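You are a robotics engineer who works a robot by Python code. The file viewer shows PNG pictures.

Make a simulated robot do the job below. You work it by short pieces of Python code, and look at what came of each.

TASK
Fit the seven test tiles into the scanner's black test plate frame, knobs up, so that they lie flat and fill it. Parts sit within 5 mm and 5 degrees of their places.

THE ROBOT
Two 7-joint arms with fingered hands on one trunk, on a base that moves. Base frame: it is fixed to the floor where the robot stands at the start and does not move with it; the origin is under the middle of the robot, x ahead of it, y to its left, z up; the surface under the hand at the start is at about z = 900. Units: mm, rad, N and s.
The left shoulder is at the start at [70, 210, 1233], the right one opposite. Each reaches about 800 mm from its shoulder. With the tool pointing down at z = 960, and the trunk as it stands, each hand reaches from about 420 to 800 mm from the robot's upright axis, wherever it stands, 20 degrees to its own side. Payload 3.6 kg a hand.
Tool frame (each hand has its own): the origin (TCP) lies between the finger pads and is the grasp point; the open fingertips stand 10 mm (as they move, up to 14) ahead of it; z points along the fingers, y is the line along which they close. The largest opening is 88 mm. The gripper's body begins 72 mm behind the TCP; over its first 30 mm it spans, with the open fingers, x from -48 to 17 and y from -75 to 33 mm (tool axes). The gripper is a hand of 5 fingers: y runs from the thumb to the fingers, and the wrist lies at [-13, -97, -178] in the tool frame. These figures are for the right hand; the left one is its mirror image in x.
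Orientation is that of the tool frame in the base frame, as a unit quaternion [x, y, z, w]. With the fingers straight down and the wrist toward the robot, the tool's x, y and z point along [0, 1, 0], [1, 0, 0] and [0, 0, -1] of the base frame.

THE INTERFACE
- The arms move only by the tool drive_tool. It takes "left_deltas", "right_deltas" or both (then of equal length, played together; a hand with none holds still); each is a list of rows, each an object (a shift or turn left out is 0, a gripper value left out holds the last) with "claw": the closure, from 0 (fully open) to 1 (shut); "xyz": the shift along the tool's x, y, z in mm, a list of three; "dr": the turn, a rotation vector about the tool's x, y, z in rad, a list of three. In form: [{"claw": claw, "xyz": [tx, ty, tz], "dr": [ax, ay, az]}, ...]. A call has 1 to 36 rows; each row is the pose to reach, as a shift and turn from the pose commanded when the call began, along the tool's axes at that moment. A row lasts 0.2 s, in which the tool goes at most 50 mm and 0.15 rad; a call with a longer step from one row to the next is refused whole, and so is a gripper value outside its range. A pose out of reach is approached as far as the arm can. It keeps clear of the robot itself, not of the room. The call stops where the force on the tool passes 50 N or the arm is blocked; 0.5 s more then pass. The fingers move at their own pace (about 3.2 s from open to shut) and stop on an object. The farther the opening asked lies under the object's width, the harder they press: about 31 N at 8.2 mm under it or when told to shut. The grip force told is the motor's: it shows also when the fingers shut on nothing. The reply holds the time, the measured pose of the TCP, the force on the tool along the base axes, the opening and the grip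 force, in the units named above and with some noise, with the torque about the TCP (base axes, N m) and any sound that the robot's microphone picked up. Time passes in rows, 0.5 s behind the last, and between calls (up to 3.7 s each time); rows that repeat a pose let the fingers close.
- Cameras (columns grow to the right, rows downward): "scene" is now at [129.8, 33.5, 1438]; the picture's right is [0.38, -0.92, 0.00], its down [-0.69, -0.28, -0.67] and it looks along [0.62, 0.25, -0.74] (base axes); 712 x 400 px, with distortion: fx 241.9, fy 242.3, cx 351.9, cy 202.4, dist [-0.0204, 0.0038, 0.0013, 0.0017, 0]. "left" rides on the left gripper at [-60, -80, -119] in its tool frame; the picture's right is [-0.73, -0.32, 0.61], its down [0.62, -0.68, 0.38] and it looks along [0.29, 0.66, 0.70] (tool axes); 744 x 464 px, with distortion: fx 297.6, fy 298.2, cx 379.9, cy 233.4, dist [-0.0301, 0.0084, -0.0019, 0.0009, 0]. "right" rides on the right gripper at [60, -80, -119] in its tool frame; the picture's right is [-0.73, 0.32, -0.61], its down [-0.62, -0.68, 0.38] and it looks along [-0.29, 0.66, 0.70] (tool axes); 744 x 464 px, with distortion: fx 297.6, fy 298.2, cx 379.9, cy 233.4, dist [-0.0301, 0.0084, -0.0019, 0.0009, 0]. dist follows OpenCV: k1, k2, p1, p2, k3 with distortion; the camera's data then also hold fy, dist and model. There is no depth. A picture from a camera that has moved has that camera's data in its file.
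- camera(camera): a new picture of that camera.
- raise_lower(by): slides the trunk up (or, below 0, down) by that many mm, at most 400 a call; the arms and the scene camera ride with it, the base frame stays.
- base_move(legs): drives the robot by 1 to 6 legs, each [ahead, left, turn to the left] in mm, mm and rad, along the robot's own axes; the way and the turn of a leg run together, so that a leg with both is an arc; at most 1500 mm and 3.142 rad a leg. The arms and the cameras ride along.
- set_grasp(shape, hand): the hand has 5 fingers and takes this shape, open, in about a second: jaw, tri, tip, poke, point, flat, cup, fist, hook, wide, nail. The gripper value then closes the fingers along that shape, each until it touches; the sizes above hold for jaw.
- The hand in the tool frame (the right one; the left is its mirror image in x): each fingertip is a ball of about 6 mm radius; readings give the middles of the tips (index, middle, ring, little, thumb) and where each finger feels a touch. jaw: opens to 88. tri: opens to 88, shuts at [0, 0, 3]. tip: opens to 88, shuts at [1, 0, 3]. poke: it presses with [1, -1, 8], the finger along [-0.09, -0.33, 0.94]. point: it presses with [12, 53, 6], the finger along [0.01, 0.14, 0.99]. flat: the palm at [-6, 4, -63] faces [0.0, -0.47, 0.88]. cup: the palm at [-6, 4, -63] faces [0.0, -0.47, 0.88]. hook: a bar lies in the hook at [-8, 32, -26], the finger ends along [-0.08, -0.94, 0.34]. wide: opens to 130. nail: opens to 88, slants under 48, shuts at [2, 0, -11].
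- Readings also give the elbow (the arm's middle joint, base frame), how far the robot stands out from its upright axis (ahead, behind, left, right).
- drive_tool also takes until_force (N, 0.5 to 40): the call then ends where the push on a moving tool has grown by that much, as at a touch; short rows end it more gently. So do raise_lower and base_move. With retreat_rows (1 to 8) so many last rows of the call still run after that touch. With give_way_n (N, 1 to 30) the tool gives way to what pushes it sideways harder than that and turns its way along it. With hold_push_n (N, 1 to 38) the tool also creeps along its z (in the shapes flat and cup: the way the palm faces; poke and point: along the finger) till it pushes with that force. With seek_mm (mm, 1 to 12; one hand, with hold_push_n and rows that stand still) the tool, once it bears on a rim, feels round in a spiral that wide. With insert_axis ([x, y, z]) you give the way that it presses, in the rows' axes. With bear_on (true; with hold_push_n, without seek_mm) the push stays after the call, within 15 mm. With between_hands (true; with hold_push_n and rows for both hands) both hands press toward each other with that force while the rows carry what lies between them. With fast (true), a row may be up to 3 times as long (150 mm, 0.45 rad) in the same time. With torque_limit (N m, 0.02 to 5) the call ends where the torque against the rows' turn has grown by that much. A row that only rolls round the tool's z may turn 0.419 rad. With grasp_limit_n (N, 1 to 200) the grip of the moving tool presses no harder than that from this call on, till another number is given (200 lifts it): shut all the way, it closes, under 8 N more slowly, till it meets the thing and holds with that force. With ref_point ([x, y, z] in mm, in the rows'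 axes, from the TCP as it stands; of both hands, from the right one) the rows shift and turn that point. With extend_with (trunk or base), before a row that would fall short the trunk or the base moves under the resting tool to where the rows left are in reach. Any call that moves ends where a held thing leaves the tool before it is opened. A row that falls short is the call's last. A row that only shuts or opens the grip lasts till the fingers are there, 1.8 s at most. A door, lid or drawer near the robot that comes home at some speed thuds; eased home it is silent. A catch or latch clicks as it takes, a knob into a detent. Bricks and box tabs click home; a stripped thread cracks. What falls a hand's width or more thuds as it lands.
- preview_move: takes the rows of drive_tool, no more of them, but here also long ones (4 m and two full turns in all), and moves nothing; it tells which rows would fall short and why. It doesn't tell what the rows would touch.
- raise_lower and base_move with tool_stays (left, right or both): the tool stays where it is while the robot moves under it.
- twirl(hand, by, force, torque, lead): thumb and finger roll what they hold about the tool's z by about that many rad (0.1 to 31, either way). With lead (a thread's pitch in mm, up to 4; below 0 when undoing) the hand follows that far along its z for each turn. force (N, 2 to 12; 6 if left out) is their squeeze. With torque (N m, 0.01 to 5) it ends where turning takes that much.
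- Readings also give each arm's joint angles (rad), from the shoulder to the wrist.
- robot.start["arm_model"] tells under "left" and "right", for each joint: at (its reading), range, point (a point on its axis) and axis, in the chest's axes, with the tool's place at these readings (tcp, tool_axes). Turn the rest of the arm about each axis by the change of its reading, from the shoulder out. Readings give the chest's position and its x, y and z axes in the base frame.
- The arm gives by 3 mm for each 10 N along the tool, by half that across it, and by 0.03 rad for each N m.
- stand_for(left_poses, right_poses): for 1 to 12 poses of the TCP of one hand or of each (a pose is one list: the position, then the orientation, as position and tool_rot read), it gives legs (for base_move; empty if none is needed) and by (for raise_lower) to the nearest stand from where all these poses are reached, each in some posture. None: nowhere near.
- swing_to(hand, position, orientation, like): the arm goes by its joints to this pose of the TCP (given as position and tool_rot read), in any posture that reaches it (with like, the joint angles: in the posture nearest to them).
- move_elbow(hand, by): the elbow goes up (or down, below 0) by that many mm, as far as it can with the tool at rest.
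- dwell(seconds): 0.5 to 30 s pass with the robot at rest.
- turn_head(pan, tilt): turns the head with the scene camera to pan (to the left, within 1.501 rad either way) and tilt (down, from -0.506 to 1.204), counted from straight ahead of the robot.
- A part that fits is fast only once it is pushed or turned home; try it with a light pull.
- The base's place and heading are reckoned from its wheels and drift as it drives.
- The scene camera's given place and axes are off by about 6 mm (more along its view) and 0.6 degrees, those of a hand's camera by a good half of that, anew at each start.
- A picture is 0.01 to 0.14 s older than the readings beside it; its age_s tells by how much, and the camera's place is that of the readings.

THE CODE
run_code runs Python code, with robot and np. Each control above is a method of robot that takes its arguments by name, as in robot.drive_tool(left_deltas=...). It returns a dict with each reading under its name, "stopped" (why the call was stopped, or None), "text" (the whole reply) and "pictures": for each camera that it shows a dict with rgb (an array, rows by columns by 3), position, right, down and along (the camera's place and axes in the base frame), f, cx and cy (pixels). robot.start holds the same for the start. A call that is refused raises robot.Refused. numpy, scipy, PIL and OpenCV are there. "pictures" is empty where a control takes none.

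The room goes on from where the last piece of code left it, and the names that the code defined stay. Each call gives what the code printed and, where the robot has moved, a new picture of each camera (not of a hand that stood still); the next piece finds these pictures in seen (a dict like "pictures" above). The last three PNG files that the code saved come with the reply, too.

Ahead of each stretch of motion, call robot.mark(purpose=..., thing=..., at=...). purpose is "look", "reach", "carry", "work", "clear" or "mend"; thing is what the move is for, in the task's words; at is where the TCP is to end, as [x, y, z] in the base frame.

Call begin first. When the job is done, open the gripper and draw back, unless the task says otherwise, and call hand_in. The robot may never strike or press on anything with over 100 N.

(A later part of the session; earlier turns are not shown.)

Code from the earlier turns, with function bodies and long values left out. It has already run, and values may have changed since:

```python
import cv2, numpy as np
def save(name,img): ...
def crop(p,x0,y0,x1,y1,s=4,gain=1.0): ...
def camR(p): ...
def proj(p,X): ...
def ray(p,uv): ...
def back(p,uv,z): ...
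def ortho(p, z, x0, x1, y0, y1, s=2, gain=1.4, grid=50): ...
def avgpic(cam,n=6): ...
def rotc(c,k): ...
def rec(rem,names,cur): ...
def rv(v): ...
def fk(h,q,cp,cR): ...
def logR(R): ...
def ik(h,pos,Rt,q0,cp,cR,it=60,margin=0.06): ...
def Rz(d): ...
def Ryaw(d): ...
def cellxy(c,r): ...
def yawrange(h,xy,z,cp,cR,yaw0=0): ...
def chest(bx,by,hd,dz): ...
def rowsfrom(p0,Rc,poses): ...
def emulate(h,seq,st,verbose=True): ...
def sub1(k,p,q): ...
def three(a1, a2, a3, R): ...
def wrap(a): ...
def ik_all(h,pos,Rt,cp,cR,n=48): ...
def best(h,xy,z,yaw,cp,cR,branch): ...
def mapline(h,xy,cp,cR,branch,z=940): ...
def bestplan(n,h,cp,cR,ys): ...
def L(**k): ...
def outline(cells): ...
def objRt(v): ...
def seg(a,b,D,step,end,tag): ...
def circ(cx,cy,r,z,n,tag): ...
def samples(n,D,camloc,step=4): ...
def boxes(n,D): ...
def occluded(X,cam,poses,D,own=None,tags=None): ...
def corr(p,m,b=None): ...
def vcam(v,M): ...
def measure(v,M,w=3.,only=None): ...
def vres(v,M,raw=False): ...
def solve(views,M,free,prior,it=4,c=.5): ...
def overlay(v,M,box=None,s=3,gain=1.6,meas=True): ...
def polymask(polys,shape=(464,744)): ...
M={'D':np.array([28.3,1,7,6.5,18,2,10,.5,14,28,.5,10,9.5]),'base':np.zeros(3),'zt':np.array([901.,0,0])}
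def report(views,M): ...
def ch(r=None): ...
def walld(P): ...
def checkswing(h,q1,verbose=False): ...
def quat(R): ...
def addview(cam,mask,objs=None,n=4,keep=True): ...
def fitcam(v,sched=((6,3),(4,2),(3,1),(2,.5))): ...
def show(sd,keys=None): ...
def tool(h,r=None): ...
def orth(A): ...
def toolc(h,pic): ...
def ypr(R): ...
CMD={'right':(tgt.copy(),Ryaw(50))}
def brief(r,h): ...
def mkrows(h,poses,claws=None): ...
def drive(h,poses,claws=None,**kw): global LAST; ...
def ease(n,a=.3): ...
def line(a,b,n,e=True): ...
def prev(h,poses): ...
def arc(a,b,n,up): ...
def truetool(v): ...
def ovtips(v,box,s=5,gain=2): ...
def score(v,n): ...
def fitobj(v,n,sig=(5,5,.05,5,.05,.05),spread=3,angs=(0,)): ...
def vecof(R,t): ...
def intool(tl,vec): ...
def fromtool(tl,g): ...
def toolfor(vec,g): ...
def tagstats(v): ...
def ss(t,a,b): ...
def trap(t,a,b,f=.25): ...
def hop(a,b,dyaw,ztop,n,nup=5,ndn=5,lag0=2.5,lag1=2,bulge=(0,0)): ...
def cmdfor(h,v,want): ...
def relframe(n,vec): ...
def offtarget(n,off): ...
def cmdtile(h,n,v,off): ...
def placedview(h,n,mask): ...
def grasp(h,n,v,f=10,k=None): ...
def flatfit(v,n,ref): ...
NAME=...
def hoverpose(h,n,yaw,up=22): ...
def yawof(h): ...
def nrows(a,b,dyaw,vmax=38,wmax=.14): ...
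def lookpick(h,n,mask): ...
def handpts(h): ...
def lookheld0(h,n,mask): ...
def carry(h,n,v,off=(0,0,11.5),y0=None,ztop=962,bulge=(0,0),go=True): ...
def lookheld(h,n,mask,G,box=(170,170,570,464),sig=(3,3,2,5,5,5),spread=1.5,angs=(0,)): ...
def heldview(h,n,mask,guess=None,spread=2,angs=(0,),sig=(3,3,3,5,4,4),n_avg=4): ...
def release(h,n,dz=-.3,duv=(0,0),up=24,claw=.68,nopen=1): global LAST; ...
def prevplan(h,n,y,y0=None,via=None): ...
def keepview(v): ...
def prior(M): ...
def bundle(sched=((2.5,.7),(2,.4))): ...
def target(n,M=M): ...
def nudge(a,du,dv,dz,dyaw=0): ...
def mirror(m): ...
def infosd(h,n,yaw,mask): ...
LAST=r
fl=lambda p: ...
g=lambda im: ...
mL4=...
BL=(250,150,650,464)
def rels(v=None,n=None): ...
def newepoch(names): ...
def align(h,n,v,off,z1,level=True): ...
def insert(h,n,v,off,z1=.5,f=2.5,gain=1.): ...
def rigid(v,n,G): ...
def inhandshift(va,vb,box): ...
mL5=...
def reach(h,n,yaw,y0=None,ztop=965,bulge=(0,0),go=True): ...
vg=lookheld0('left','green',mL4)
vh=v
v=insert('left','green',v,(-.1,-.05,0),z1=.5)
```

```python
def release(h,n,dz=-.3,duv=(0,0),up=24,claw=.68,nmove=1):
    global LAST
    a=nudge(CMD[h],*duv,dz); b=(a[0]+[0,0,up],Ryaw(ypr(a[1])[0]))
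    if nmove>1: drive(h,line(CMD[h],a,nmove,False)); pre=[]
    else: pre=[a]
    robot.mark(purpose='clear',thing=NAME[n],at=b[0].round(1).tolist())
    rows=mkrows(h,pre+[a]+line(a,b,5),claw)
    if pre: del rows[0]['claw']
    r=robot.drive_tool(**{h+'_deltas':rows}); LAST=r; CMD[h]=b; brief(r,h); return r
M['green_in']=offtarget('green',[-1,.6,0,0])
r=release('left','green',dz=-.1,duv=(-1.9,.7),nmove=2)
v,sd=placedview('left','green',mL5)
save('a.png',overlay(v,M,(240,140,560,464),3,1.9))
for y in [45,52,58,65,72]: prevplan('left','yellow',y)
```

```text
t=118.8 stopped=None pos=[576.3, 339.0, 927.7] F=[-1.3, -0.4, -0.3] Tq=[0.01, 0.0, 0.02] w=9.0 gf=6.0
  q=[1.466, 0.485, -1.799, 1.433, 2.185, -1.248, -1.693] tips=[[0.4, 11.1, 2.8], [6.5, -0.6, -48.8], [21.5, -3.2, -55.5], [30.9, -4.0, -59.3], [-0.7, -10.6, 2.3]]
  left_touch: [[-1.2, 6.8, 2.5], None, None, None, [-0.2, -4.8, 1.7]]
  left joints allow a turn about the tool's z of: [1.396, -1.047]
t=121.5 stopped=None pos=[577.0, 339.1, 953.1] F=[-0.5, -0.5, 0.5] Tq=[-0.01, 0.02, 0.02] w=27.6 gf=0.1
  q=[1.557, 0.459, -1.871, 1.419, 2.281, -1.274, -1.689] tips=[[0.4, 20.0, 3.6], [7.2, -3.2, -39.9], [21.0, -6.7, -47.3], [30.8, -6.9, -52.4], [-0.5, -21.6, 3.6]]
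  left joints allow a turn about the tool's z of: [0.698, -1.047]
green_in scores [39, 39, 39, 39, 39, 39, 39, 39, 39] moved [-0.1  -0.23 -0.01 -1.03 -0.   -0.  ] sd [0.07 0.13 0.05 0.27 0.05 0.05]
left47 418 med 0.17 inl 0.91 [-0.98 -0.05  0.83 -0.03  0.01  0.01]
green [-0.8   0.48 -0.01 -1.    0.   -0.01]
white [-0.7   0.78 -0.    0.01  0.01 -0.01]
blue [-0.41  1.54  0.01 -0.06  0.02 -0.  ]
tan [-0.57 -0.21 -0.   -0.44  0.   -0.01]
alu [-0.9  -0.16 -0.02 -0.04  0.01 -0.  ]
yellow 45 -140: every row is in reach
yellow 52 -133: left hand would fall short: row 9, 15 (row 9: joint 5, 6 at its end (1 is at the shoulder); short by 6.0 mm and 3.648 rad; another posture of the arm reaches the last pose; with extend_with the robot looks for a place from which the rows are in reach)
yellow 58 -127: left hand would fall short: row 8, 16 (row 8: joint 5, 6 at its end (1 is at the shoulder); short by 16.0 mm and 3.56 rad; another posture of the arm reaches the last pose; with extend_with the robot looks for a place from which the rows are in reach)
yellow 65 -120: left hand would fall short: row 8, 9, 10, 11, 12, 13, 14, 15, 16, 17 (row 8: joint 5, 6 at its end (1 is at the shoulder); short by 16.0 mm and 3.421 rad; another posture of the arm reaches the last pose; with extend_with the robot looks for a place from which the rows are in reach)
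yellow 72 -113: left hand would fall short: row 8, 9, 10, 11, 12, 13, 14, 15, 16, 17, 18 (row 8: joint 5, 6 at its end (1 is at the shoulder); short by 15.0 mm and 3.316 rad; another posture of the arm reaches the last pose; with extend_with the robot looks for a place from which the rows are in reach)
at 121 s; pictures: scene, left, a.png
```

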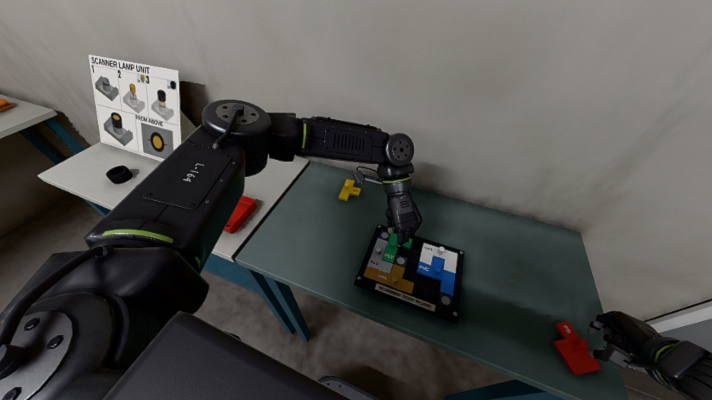

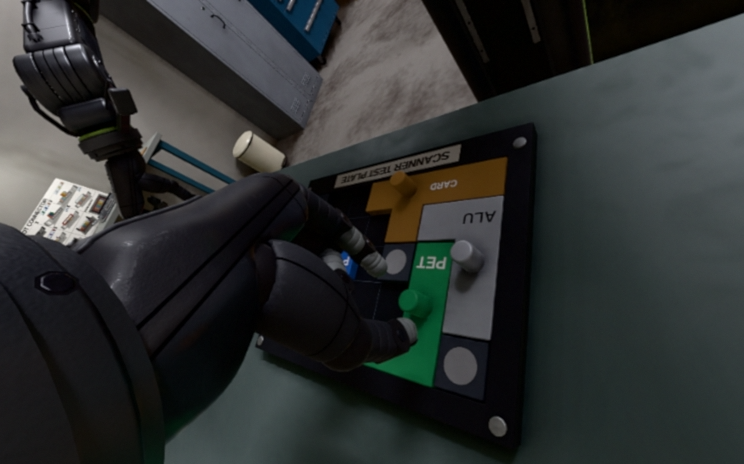

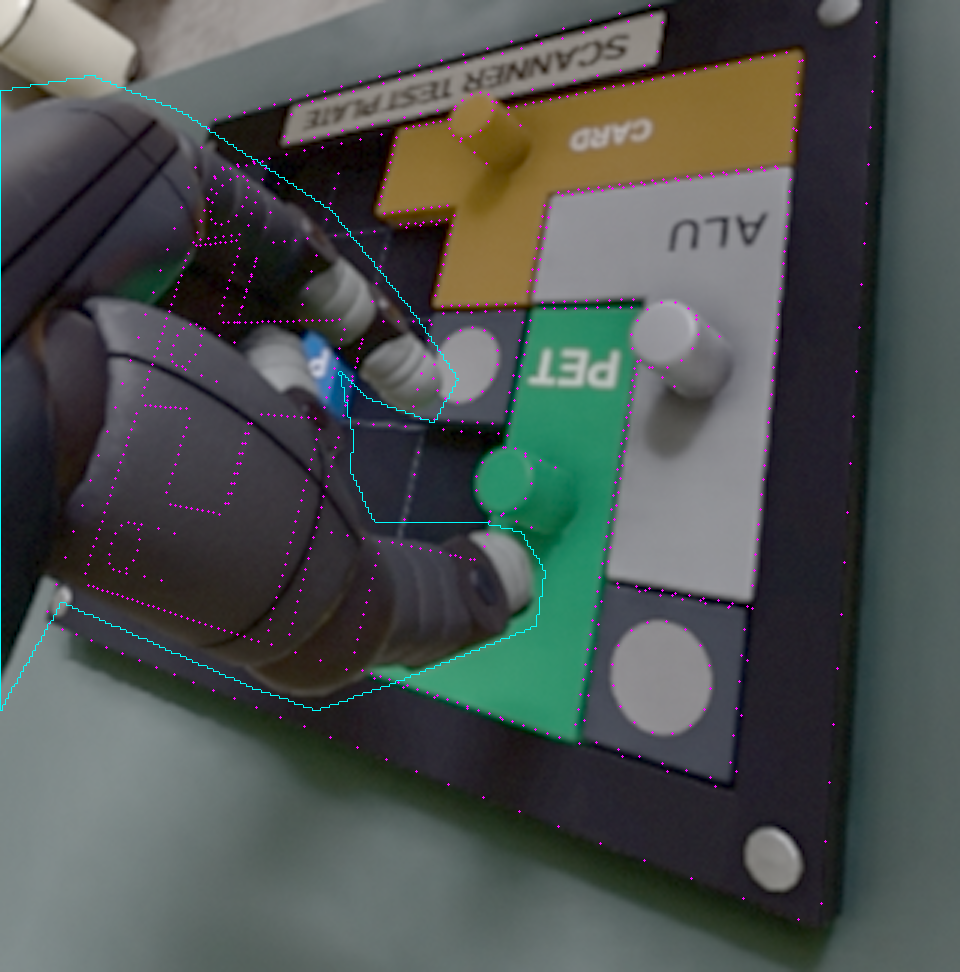

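```python
def rowsfrom(p0,Rc,poses):
    out=[]; last=np.zeros(3)
    for p,R in poses:
        w=logR(Rc.T@R); a=np.linalg.norm(w)
        if a>1:
            w2=w*(a-2*np.pi)/a
            if np.linalg.norm(w2-last)<np.linalg.norm(w-last): w=w2
        last=w; out.append({'xyz':(Rc.T@(np.asarray(p)-p0)).tolist(),'dr':w.tolist()})
    return out
for y in [45,52,58,65,72]: prevplan('left','yellow',y)
```

```text
yellow 45 -140: every row is in reach
yellow 52 -133: every row is in reach
yellow 58 -127: every row is in reach
yellow 65 -120: every row is in reach
yellow 72 -113: every row is in reach
at 121 s; pictures: scene
```

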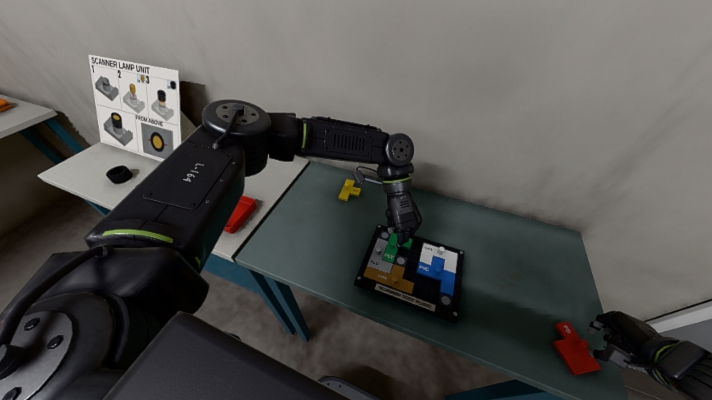

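```python
r=reach('left','yellow',54,ztop=962)
v=lookpick('left','yellow',mL5); save('a.png',ovtips(v,(250,170,590,440),3,1.6))
```

```text
every row is in reach
wall 39.944107280235876
t=128.5 stopped=None pos=[703.8, 539.9, 944.3] F=[0.5, 0.9, -0.4] Tq=[0.03, 0.0, 0.02] w=27.6 gf=0.1
  q=[1.712, 0.585, -2.133, 1.513, 1.058, -1.271, 1.962] tips=[[0.4, 20.0, 3.6], [7.2, -3.2, -39.9], [21.0, -6.7, -47.3], [30.8, -6.9, -52.4], [-0.5, -21.6, 3.6]]
  left joints allow a turn about the tool's z of: [1.222, -0.873]
left48 112 med 0.13 inl 0.95 [ 0.49  0.51 -0.15  0.13  0.03  0.02]
score 59.80531505412427
knob base in tool [-1.24 -0.18 35.13] [54.04 -0.07 -0.01]
at 128 s; pictures: scene, left, a.png
```

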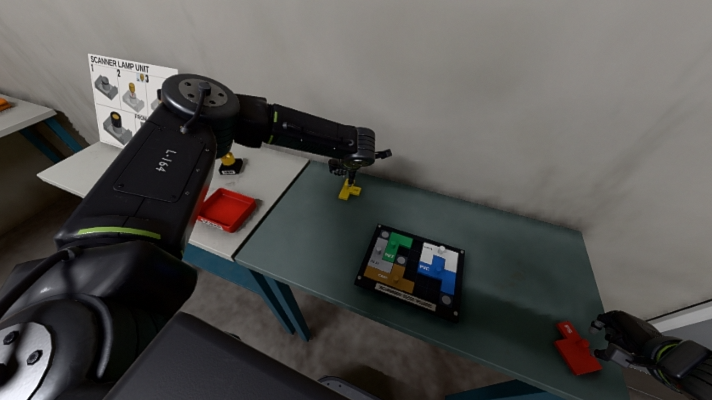

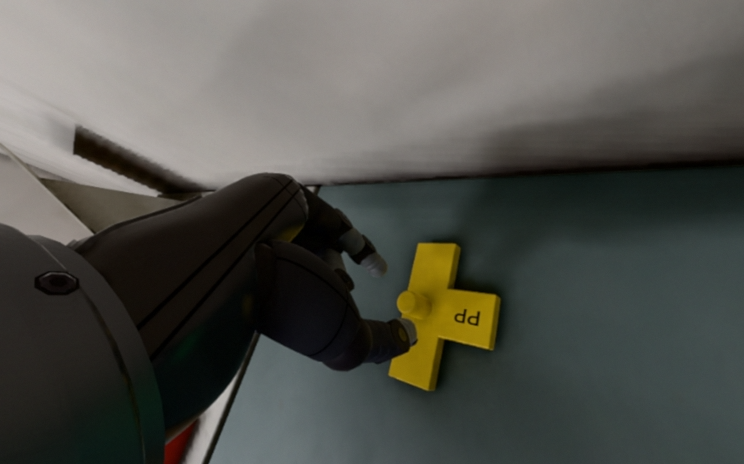

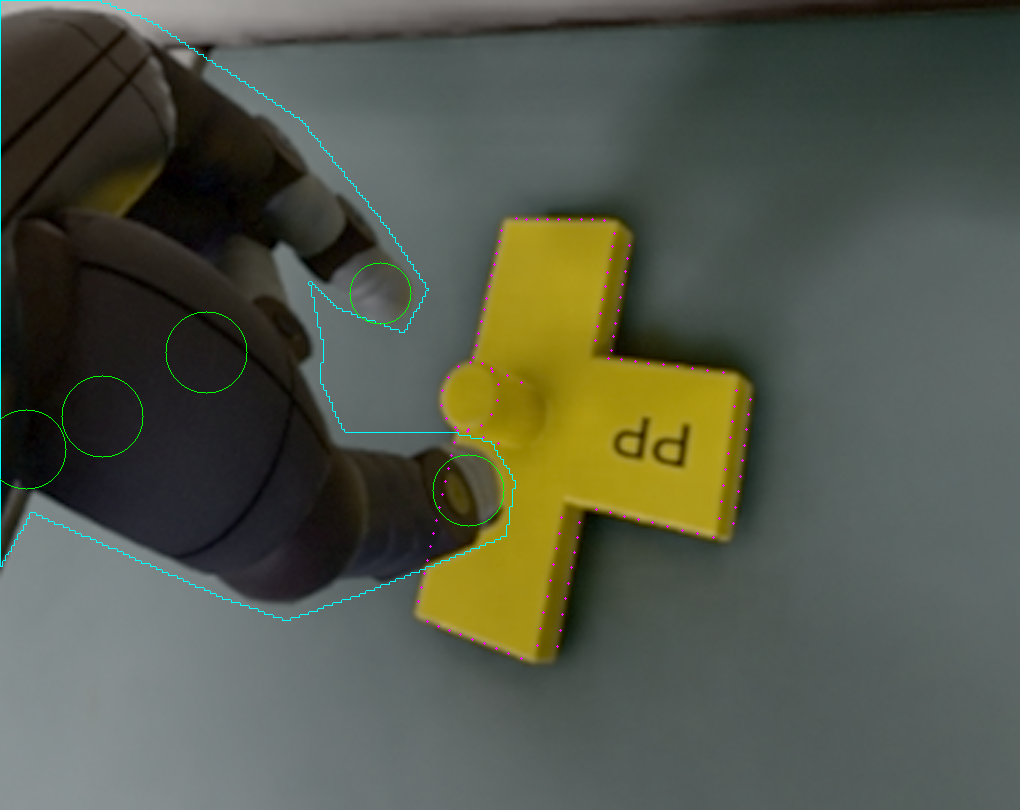

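```python
r=grasp('left','yellow',v,f=6.2)
vg=lookheld0('left','yellow',mL4)
assert not r['stopped'] and 6<r['left_grip_width']<11 and np.abs(vg['inhand'][1][:2]).max()<4
r=carry('left','yellow',vg,(-1.8,.4,15),ztop=968)
v=lookheld('left','yellow',mL4,vg['inhand'],BL,sig=(3,3,2,10,5,5),angs=(0,-4,4)); tagstats(v)
keepview(v); sd=bundle(((2,.4),(2,.4))); rels(v,'yellow'); vh=v
```

```text
shift [  0.38   0.09 -22.4 ]
t=130.0 stopped=None pos=[703.9, 539.5, 922.8] F=[0.5, 0.4, -0.2] Tq=[-0.01, 0.03, 0.0] w=23.6 gf=0.1
  q=[1.663, 0.571, -2.135, 1.484, 1.026, -1.244, 1.983] tips=[[-0.7, 18.4, 4.2], [7.2, -3.2, -39.9], [21.0, -6.7, -47.3], [29.1, -6.7, -51.6], [0.3, -19.0, 1.4]]
  left joints allow a turn about the tool's z of: [1.047, -0.873]
t=131.7 stopped=None pos=[704.0, 539.4, 922.8] F=[-0.4, 1.0, -0.3] Tq=[0.0, 0.0, 0.0] w=6.4 gf=6.1
  q=[1.663, 0.571, -2.135, 1.484, 1.026, -1.244, 1.983] tips=[[-0.3, 9.0, 3.5], [6.8, -3.0, -47.1], [21.1, -5.7, -52.4], [29.8, -6.8, -56.5], [-0.5, -11.6, 3.3]]
  left_mean force: [0.01, 0.13, 0.0]
  left_touch: [[-1.0, 5.3, 4.3], None, None, None, [0.5, -7.2, 3.4]]
  right_mean force: [-0.23, 0.06, -0.2]
  left joints allow a turn about the tool's z of: [1.047, -0.873]
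left49 0 med nan inl nan [0. 0. 0. 0. 0. 0.]
h_left49 scores [61, 61, 61, 61, 61, 61, 35, 35, 34] moved [ 0.38 -1.18  0.2  -4.27 -0.16 -0.07] sd [0.06 0.15 0.18 0.13 0.37 0.22]
knob base in tool [-1.39 -1.45 12.7 ] axis [0.16 0.08] relyaw -46.36
tool [704.82 539.25 921.96] [54.08 -0.02 -0.04] cmd [704.61 539.5  921.4 ] [54.  0.  0.] err(frame) [0.27 0.18 0.56]
was [704.75 538.41 901.07  11.99  -0.02  -0.04]
turn -181.1438573045333 rows 35 [580.73 281.   942.88]
every row is in reach
wall 39.55207794749741
t=139.2 stopped=None pos=[581.1, 281.4, 943.8] F=[-0.5, -0.3, -0.3] Tq=[-0.03, 0.0, -0.02] w=5.5 gf=3.3
  q=[1.496, 0.356, -1.787, 1.389, 2.21, -1.192, -1.485] tips=[[-1.5, 9.8, 4.3], [7.7, -2.9, -45.5], [20.7, -4.7, -51.4], [29.4, -5.5, -56.2], [-1.1, -11.8, 3.1]]
  left_touch: [[-1.6, 6.1, 4.2], None, None, None, [-2.3, -7.2, 2.8]]
  left joints allow a turn about the tool's z of: [0.698, -0.873]
left50 591 med 0.24 inl 0.80 [-0.62 -0.08  1.03 -0.04  0.08  0.07]
h_left50 scores [51, 51, 51, 51, 51, 51, 51, 39, 30, 30, 30, 30, 23, 21, 21, 21, 21, 20, 19, 19, 18, 16, 16, 14, 13, 12, 11] moved [-0.39  1.01 -0.13  7.87  1.41 -1.84] sd [0.06 0.17 0.21 0.18 0.4  0.32]
knob base in tool [-2.4  -1.72 12.84] axis [-0.47  2.31] relyaw 321.51
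tool [581.23 279.76 944.14] [-126.78    0.2     0.11] cmd [580.73 281.   942.88] [-127.14    0.      0.  ] err(frame) [1.29 0.36 1.26]
rel [-1.7   0.42 16.15  8.15  1.81  1.58]
  left50 green bot:2 0.95 crease:20 0.59 kside:6 -0.21 ktop:14 -0.50 mix:8 -0.85 sil:49 -0.08
  left50 white sil:10 -0.04
  left50 blue bot:7 0.09 crease:7 0.20 sil:19 0.39
  left50 tan bot:7 0.52 crease:24 0.18 kside:5 0.67 ktop:14 -0.41 sil:55 0.03
  left50 alu crease:8 -0.85 kside:5 -1.00 ktop:11 -1.09 sil:76 -0.49
  left50 red crease:1 0.42 sil:2 -1.40
  left50 frame block:57 0.12 disc:42 0.05 inner:18 -0.59 label:44 0.22 line:20 0.02 outer:65 0.14
  left50 yellow bot:24 -0.01 crease:24 0.09 kside:3 0.54 ktop:5 0.26 mix:8 0.47 sil:36 0.04
green [-0.96  0.52 -0.01 -0.8  -0.   -0.01]
white [-0.67  0.72 -0.   -0.02  0.   -0.02]
blue [-0.38  1.61  0.02 -0.18  0.01 -0.01]
tan [-0.64 -0.22  0.01 -0.43  0.   -0.01]
alu [-0.83 -0.27 -0.05  0.07  0.01  0.  ]
held yellow [-1.77  0.44 16.22  8.17  1.78  1.7 ] err(frame) [1.1  0.39 1.36]
at 139 s; pictures: scene, left, a.png
```

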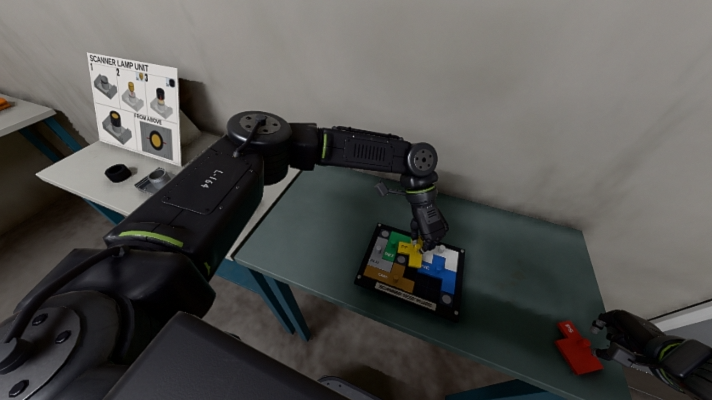

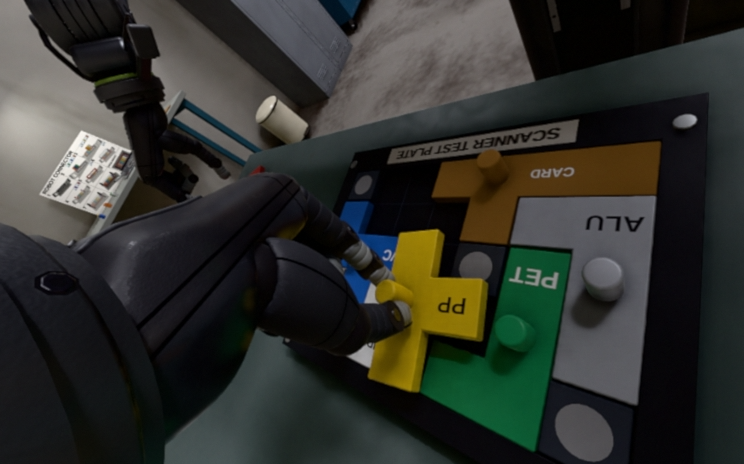

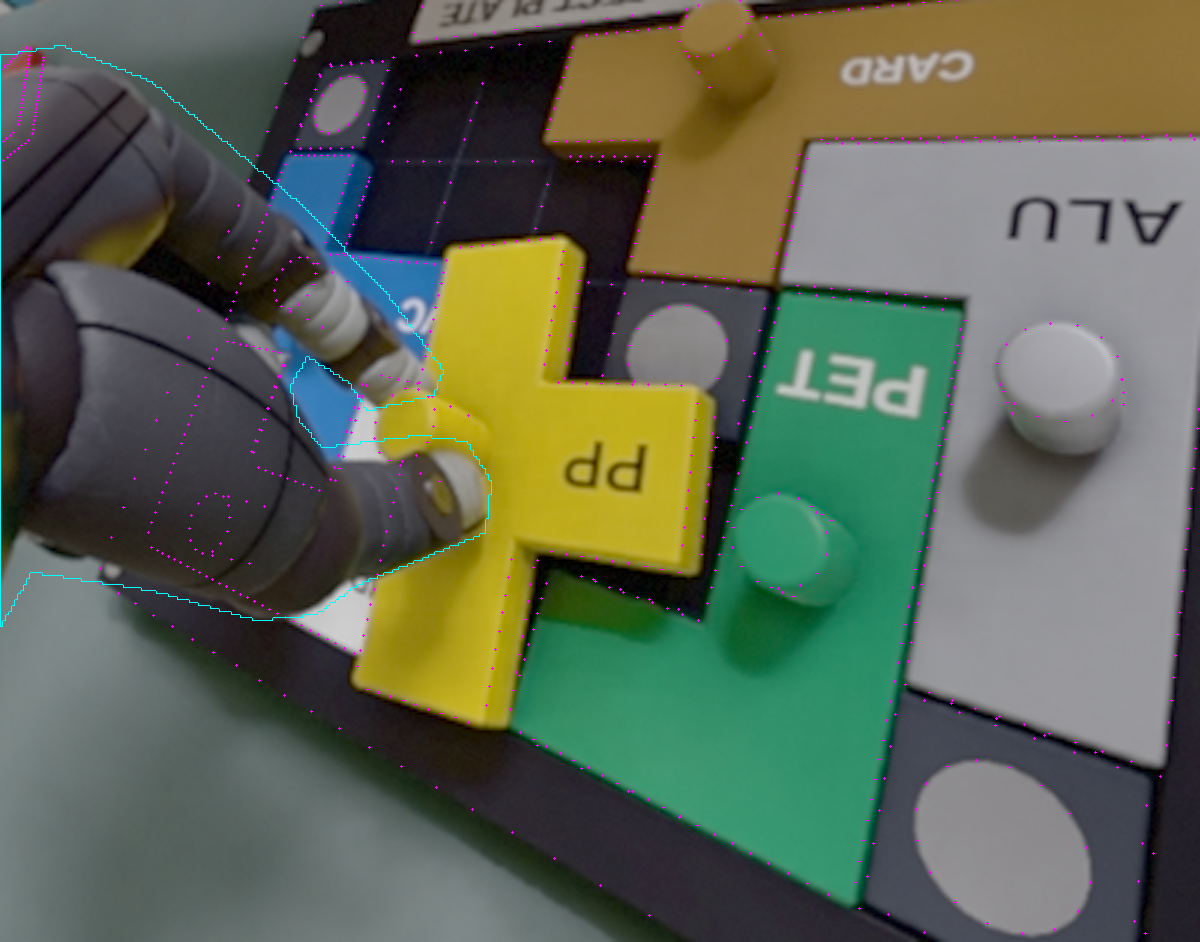

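```python
mL4=polymask([[(0,210),(270,165),(300,177),(350,218),(378,247),(399,273),(396,283),(372,288),(364,279),(352,270),(348,280),(351,292),(360,301),(390,297),(407,298),(415,312),(413,330),(372,347),(357,357),(335,359),(300,349),(260,340),(190,464),(0,464)]])
r=align('left','yellow',v,(-.5,-.15,0),9.4)
v=lookheld('left','yellow',mL4,v['inhand'],BL,sig=(3,3,2,10,5,5),angs=(0,-4,4)); rigid(v,'yellow',vh['inhand']); inhandshift(vh,v,(432,292,472,320))
```

```text
t=140.4 stopped=None pos=[580.9, 278.5, 937.9] F=[-1.0, 0.1, 0.0] Tq=[0.01, 0.05, 0.0] w=4.7 gf=3.3
  q=[1.491, 0.293, -1.824, 1.278, 2.297, -1.29, -1.681] tips=[[-1.0, 9.6, 3.5], [6.9, -3.4, -45.4], [21.0, -5.1, -51.0], [30.9, -6.4, -56.5], [0.2, -11.7, 2.4]]
  left_touch: [[-0.5, 5.3, 4.1], None, None, None, [0.2, -8.5, 2.7]]
  left joints allow a turn about the tool's z of: [0.524, -1.222]
left51 570 med 0.19 inl 0.85 [ 0.11 -0.24  0.03  0.02 -0.05  0.  ]
h_left51 scores [52, 52, 52, 52, 52, 52, 52, 52, 52, 52, 36, 34, 27, 22, 22, 20, 19, 19, 17, 17, 16, 16, 14, 13, 13, 13, 13] moved [ 0.66 -0.09 -0.26 -6.26  0.03  0.62] sd [0.07 0.18 0.2  0.18 0.45 0.26]
knob base in tool [-1.74 -2.17 13.09] axis [0.08 1.97] relyaw 315.26
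tool [580.31 278.7  937.3 ] [-135.44   -1.65    2.02] cmd [580.51 280.21 936.13] [-135.31   -1.65    1.82] err(frame) [ 1.47 -0.37  1.17]
rel [ 0.11 -0.28  8.94 -6.76 -0.72 -0.11]
rigid rel [-0.06 -0.93  9.19 -0.5  -0.1  -0.2 ]
Traceback (most recent call last):
  File "code73", line 4, in <module>
    v=lookheld('left','yellow',mL4,v['inhand'],BL,sig=(3,3,2,10,5,5),angs=(0,-4,4)); rigid(v,'yellow',vh['inhand']); inhandshift(vh,v,(432,292,472,320))
                                                                                                                     ~~~~~~~~~~~^^^^^^^^^^^^^^^^^^^^^^^^
  File "code62", line 9, in inhandshift
    cc,W=cv2.findTransformECC(a,b,np.eye(2,3,dtype=np.float32),cv2.MOTION_AFFINE); print('ecc',round(cc,3),W.round(3).tolist())
         ~~~~~~~~~~~~~~~~~~~~^^^^^^^^^^^^^^^^^^^^^^^^^^^^^^^^^^^^^^^^^^^^^^^^^^^^
cv2.error: OpenCV(4.12.0) /io/opencv/modules/video/src/ecc.cpp:589: error: (-7:Iterations do not converge) The algorithm stopped before its convergence. The correlation is going to be minimized. Images may be uncorrelated or non-overlapped in function 'findTransformECC'
at 140 s; pictures: scene, left, a.png
```

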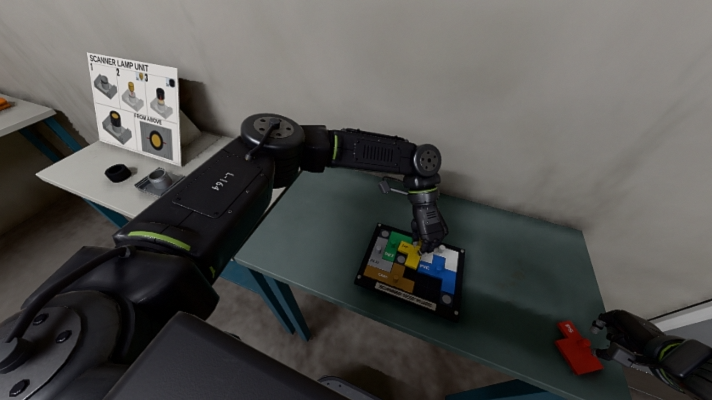

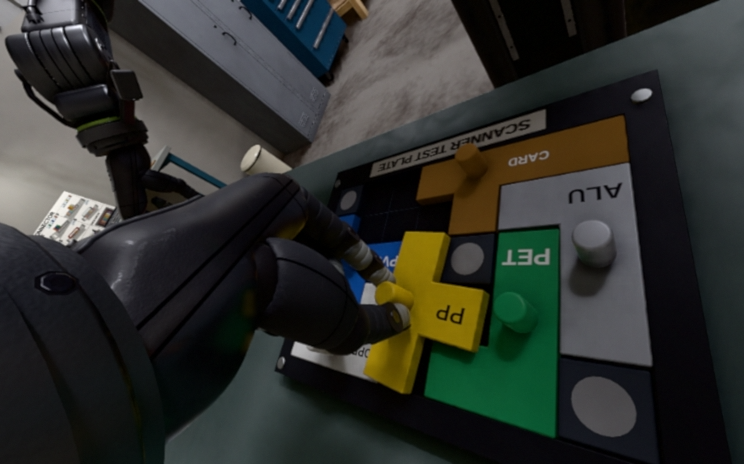

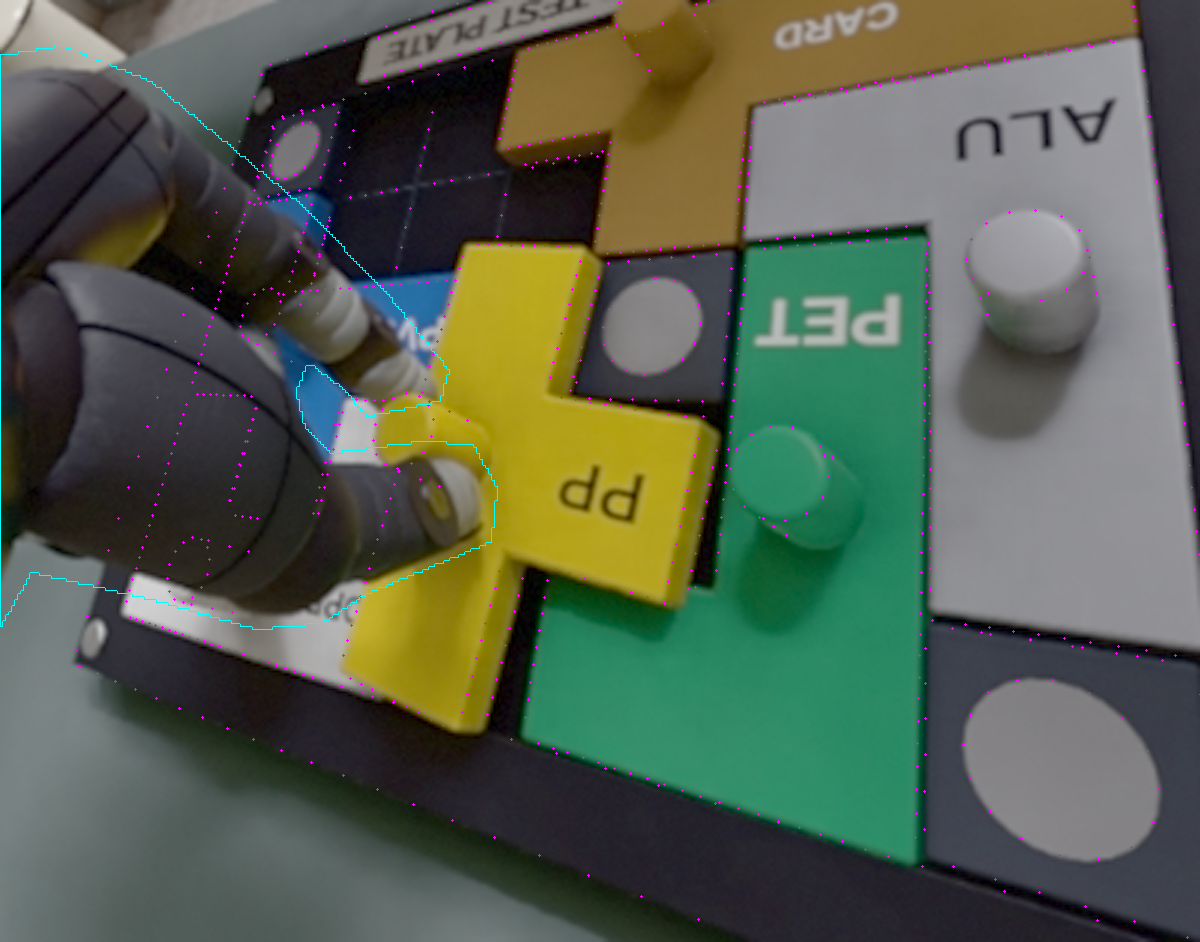

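```python
r=robot.dwell(seconds=.5); LAST=r; brief(r,'left')
v=lookheld('left','yellow',mL4,v['inhand'],BL,sig=(3,3,2,10,5,5),angs=(0,-5,5,10))
```

```text
t=140.9 stopped=None pos=[580.8, 278.5, 937.7] F=[0.6, -0.6, -0.2] Tq=[0.01, 0.04, -0.04] w=4.8 gf=3.6
  q=[1.491, 0.293, -1.824, 1.279, 2.297, -1.29, -1.681] tips=[[-1.0, 9.6, 3.5], [6.9, -3.4, -45.4], [21.0, -5.1, -51.0], [30.9, -6.4, -56.5], [0.2, -11.7, 2.4]]
  left_mean force: [-0.54, 0.17, -0.26]
  left_touch: [[-0.7, 4.8, 4.3], None, None, None, [-0.5, -5.9, 3.3]]
  right_mean force: [0.23, 0.43, -0.18]
left52 569 med 0.20 inl 0.84 [ 0.14 -0.29  0.1   0.   -0.05  0.01]
h_left52 scores [52, 52, 52, 52, 52, 52, 52, 52, 52, 52, 52, 52, 52, 52, 52, 36, 35, 35, 33, 29, 29, 27, 26, 25, 24, 19, 18, 17, 16, 16, 15, 15, 15, 14, 13, 13] moved [-0.03 -0.03 -0.01 -0.02  0.14 -0.2 ] sd [0.07 0.18 0.2  0.17 0.44 0.26]
knob base in tool [-1.74 -2.1  13.1 ] axis [0.04 2.21] relyaw 315.24
tool [580.26 278.62 937.1 ] [-135.42   -1.62    1.97] cmd [580.51 280.21 936.13] [-135.31   -1.65    1.82] err(frame) [ 1.55 -0.43  0.97]
rel [ 0.21 -0.35  8.73 -6.75 -0.45  0.03]
at 141 s; pictures: scene, a.png
```

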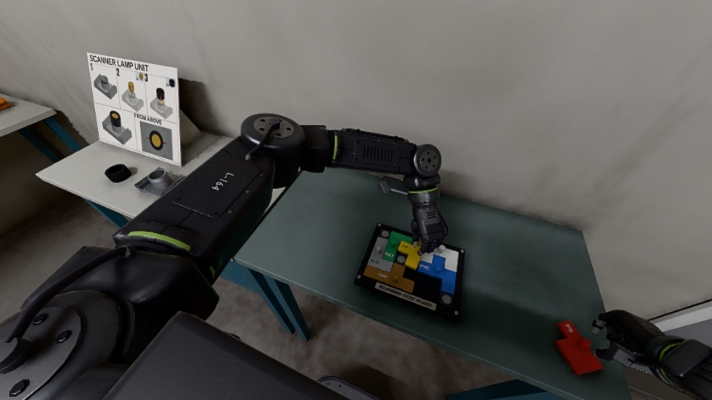

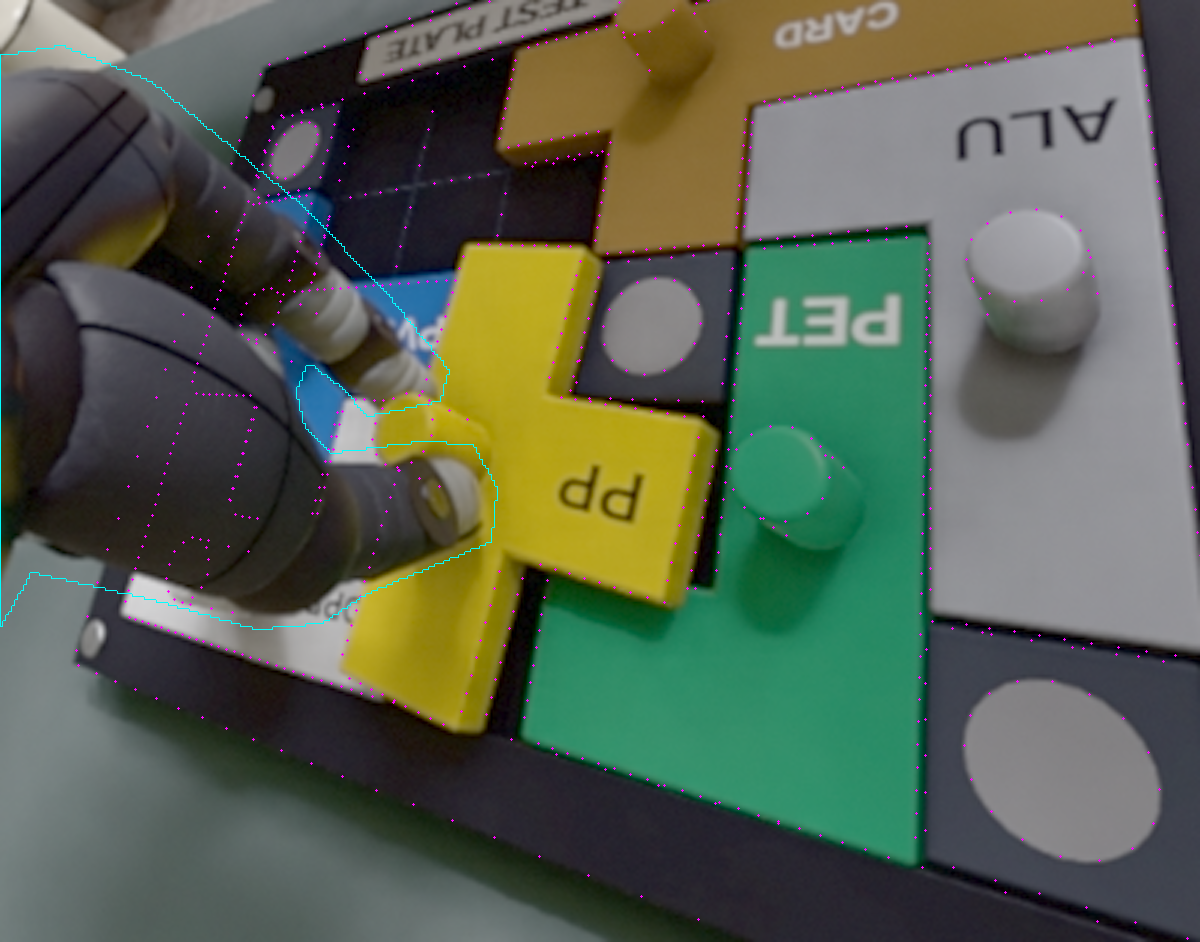

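```python
vh=v
b1=cmdtile('left','yellow',v,[-.4,-.15,8.7,0])
r=drive('left',line(CMD['left'],b1,4))
v=lookheld('left','yellow',mL4,v['inhand'],BL,sig=(3,3,2,10,5,5),angs=(0,-5,5)); rigid(v,'yellow',vh['inhand'])
```

```text
t=142.1 stopped=None pos=[580.8, 279.4, 936.1] F=[0.4, 0.4, -0.3] Tq=[0.01, 0.0, 0.0] w=5.1 gf=4.7
  q=[1.494, 0.34, -1.824, 1.344, 2.279, -1.197, -1.578] tips=[[-1.0, 9.6, 3.5], [6.9, -3.4, -47.2], [21.1, -3.9, -53.2], [31.4, -6.1, -58.0], [0.2, -11.7, 2.4]]
  left_touch: [[-1.5, 5.3, 4.4], None, None, None, [-0.7, -7.0, 2.8]]
  left joints allow a turn about the tool's z of: [0.698, -1.047]
left53 548 med 0.21 inl 0.85 [ 0.07  0.27 -0.02  0.03  0.01  0.03]
h_left53 scores [52, 52, 52, 52, 52, 52, 52, 52, 52, 52, 52, 52, 52, 52, 52, 52, 34, 33, 33, 31, 30, 26, 22, 21, 16, 15, 14] moved [ 0.02 -0.7   0.21  2.26 -1.43 -0.18] sd [0.06 0.17 0.19 0.18 0.43 0.29]
knob base in tool [-1.43 -1.7  12.9 ] axis [-0.99  1.21] relyaw 317.51
tool [580.94 279.9  936.56] [-128.69   -1.68    1.37] cmd [580.75 280.85 936.09] [-128.56   -1.77    1.17] err(frame) [0.97 0.08 0.46]
rel [-0.31  0.29  8.41  2.24 -0.02 -1.35]
rigid rel [-1.01  0.35  8.2  -0.02 -0.03  0.09]
at 142 s; pictures: scene, left, a.png
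```

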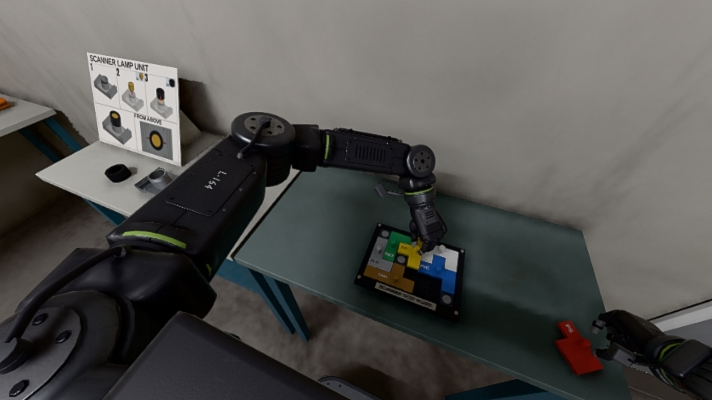

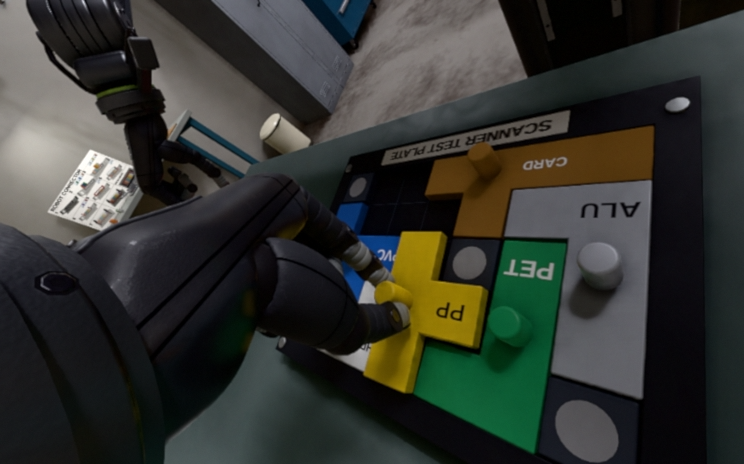

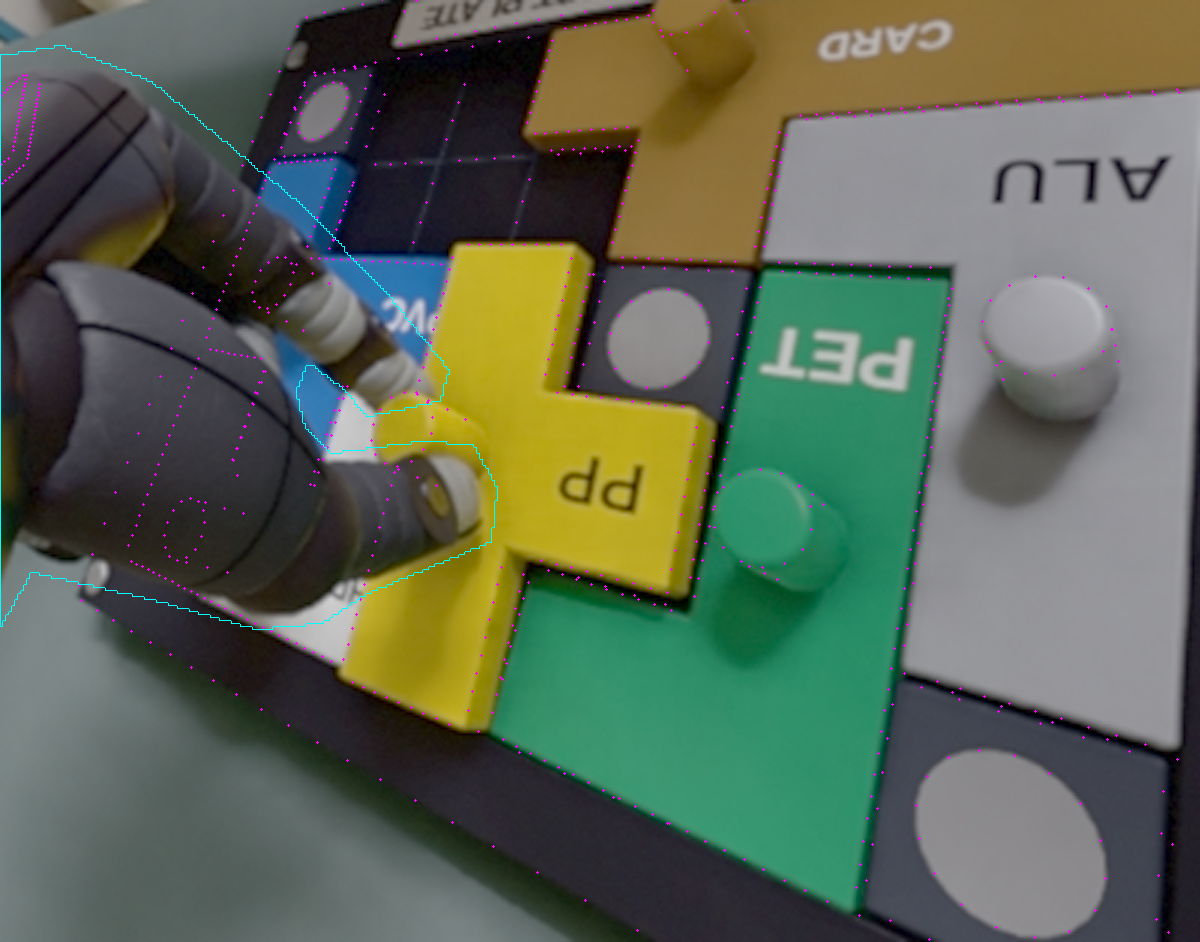

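```python
vh=v; a=CMD['left']; ez=truetool(v)[0][2]-a[0][2]
b1=nudge(a,-.2,-.35,.2,-2.0); b2=nudge(b1,0,0,-8.1)
r=drive('left',line(a,b1,2,False)+line(b1,b2,6),until_force=2,grasp_limit_n=4.7)
v=lookheld('left','yellow',mL4,v['inhand'],BL,sig=(3,3,2,10,5,5),angs=(0,-3,3)); rigid(v,'yellow',vh['inhand'])
if r['stopped']: CMD['left']=(np.r_[CMD['left'][0][:2],truetool(v)[0][2]-ez],CMD['left'][1])
try: inhandshift(vh,v,(432,297,472,325))
except Exception as e: print('ecc failed')
```

```text
t=144.1 stopped=None pos=[579.3, 281.3, 929.4] F=[0.2, -0.4, -0.7] Tq=[0.02, -0.03, -0.02] w=6.7 gf=4.2
  q=[1.477, 0.33, -1.822, 1.326, 2.271, -1.213, -1.604] tips=[[-1.0, 9.6, 3.5], [6.9, -2.9, -45.8], [20.5, -5.0, -52.2], [29.0, -5.5, -56.7], [0.2, -11.7, 2.4]]
  left_touch: [[-1.2, 5.4, 4.2], None, None, None, [-1.1, -7.0, 3.3]]
  left joints allow a turn about the tool's z of: [0.698, -1.047]
left54 549 med 0.18 inl 0.86 [ 0.2  -0.57  0.28  0.02  0.07  0.03]
h_left54 scores [37, 37, 37, 37, 37, 37, 37, 37, 37, 37, 37, 37, 37, 37, 37, 37, 37, 37, 37, 37, 37, 37, 32, 26, 26, 11, 11] moved [ 0.18  0.38  0.41 -0.58  0.12 -0.91] sd [0.06 0.21 0.21 0.19 0.55 0.3 ]
knob base in tool [-1.62 -1.99 12.49] axis [-1.61  1.88] relyaw 316.93
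tool [579.68 280.   929.02] [-130.22   -1.59    1.52] cmd [580.38 281.01 928.19] [-130.56   -1.73    1.23] err(frame) [ 0.93 -0.81  0.83]
rel [-0.94 -0.72  1.28  0.13  0.76 -1.26]
rigid rel [-0.59 -0.94  0.87  0.71 -0.16 -1.28]
ecc 0.969 [[0.9990000128746033, -0.007000000216066837, -0.1979999989271164], [0.008999999612569809, 1.0, 0.5550000071525574]]
at 144 s; pictures: scene, left, a.png
```

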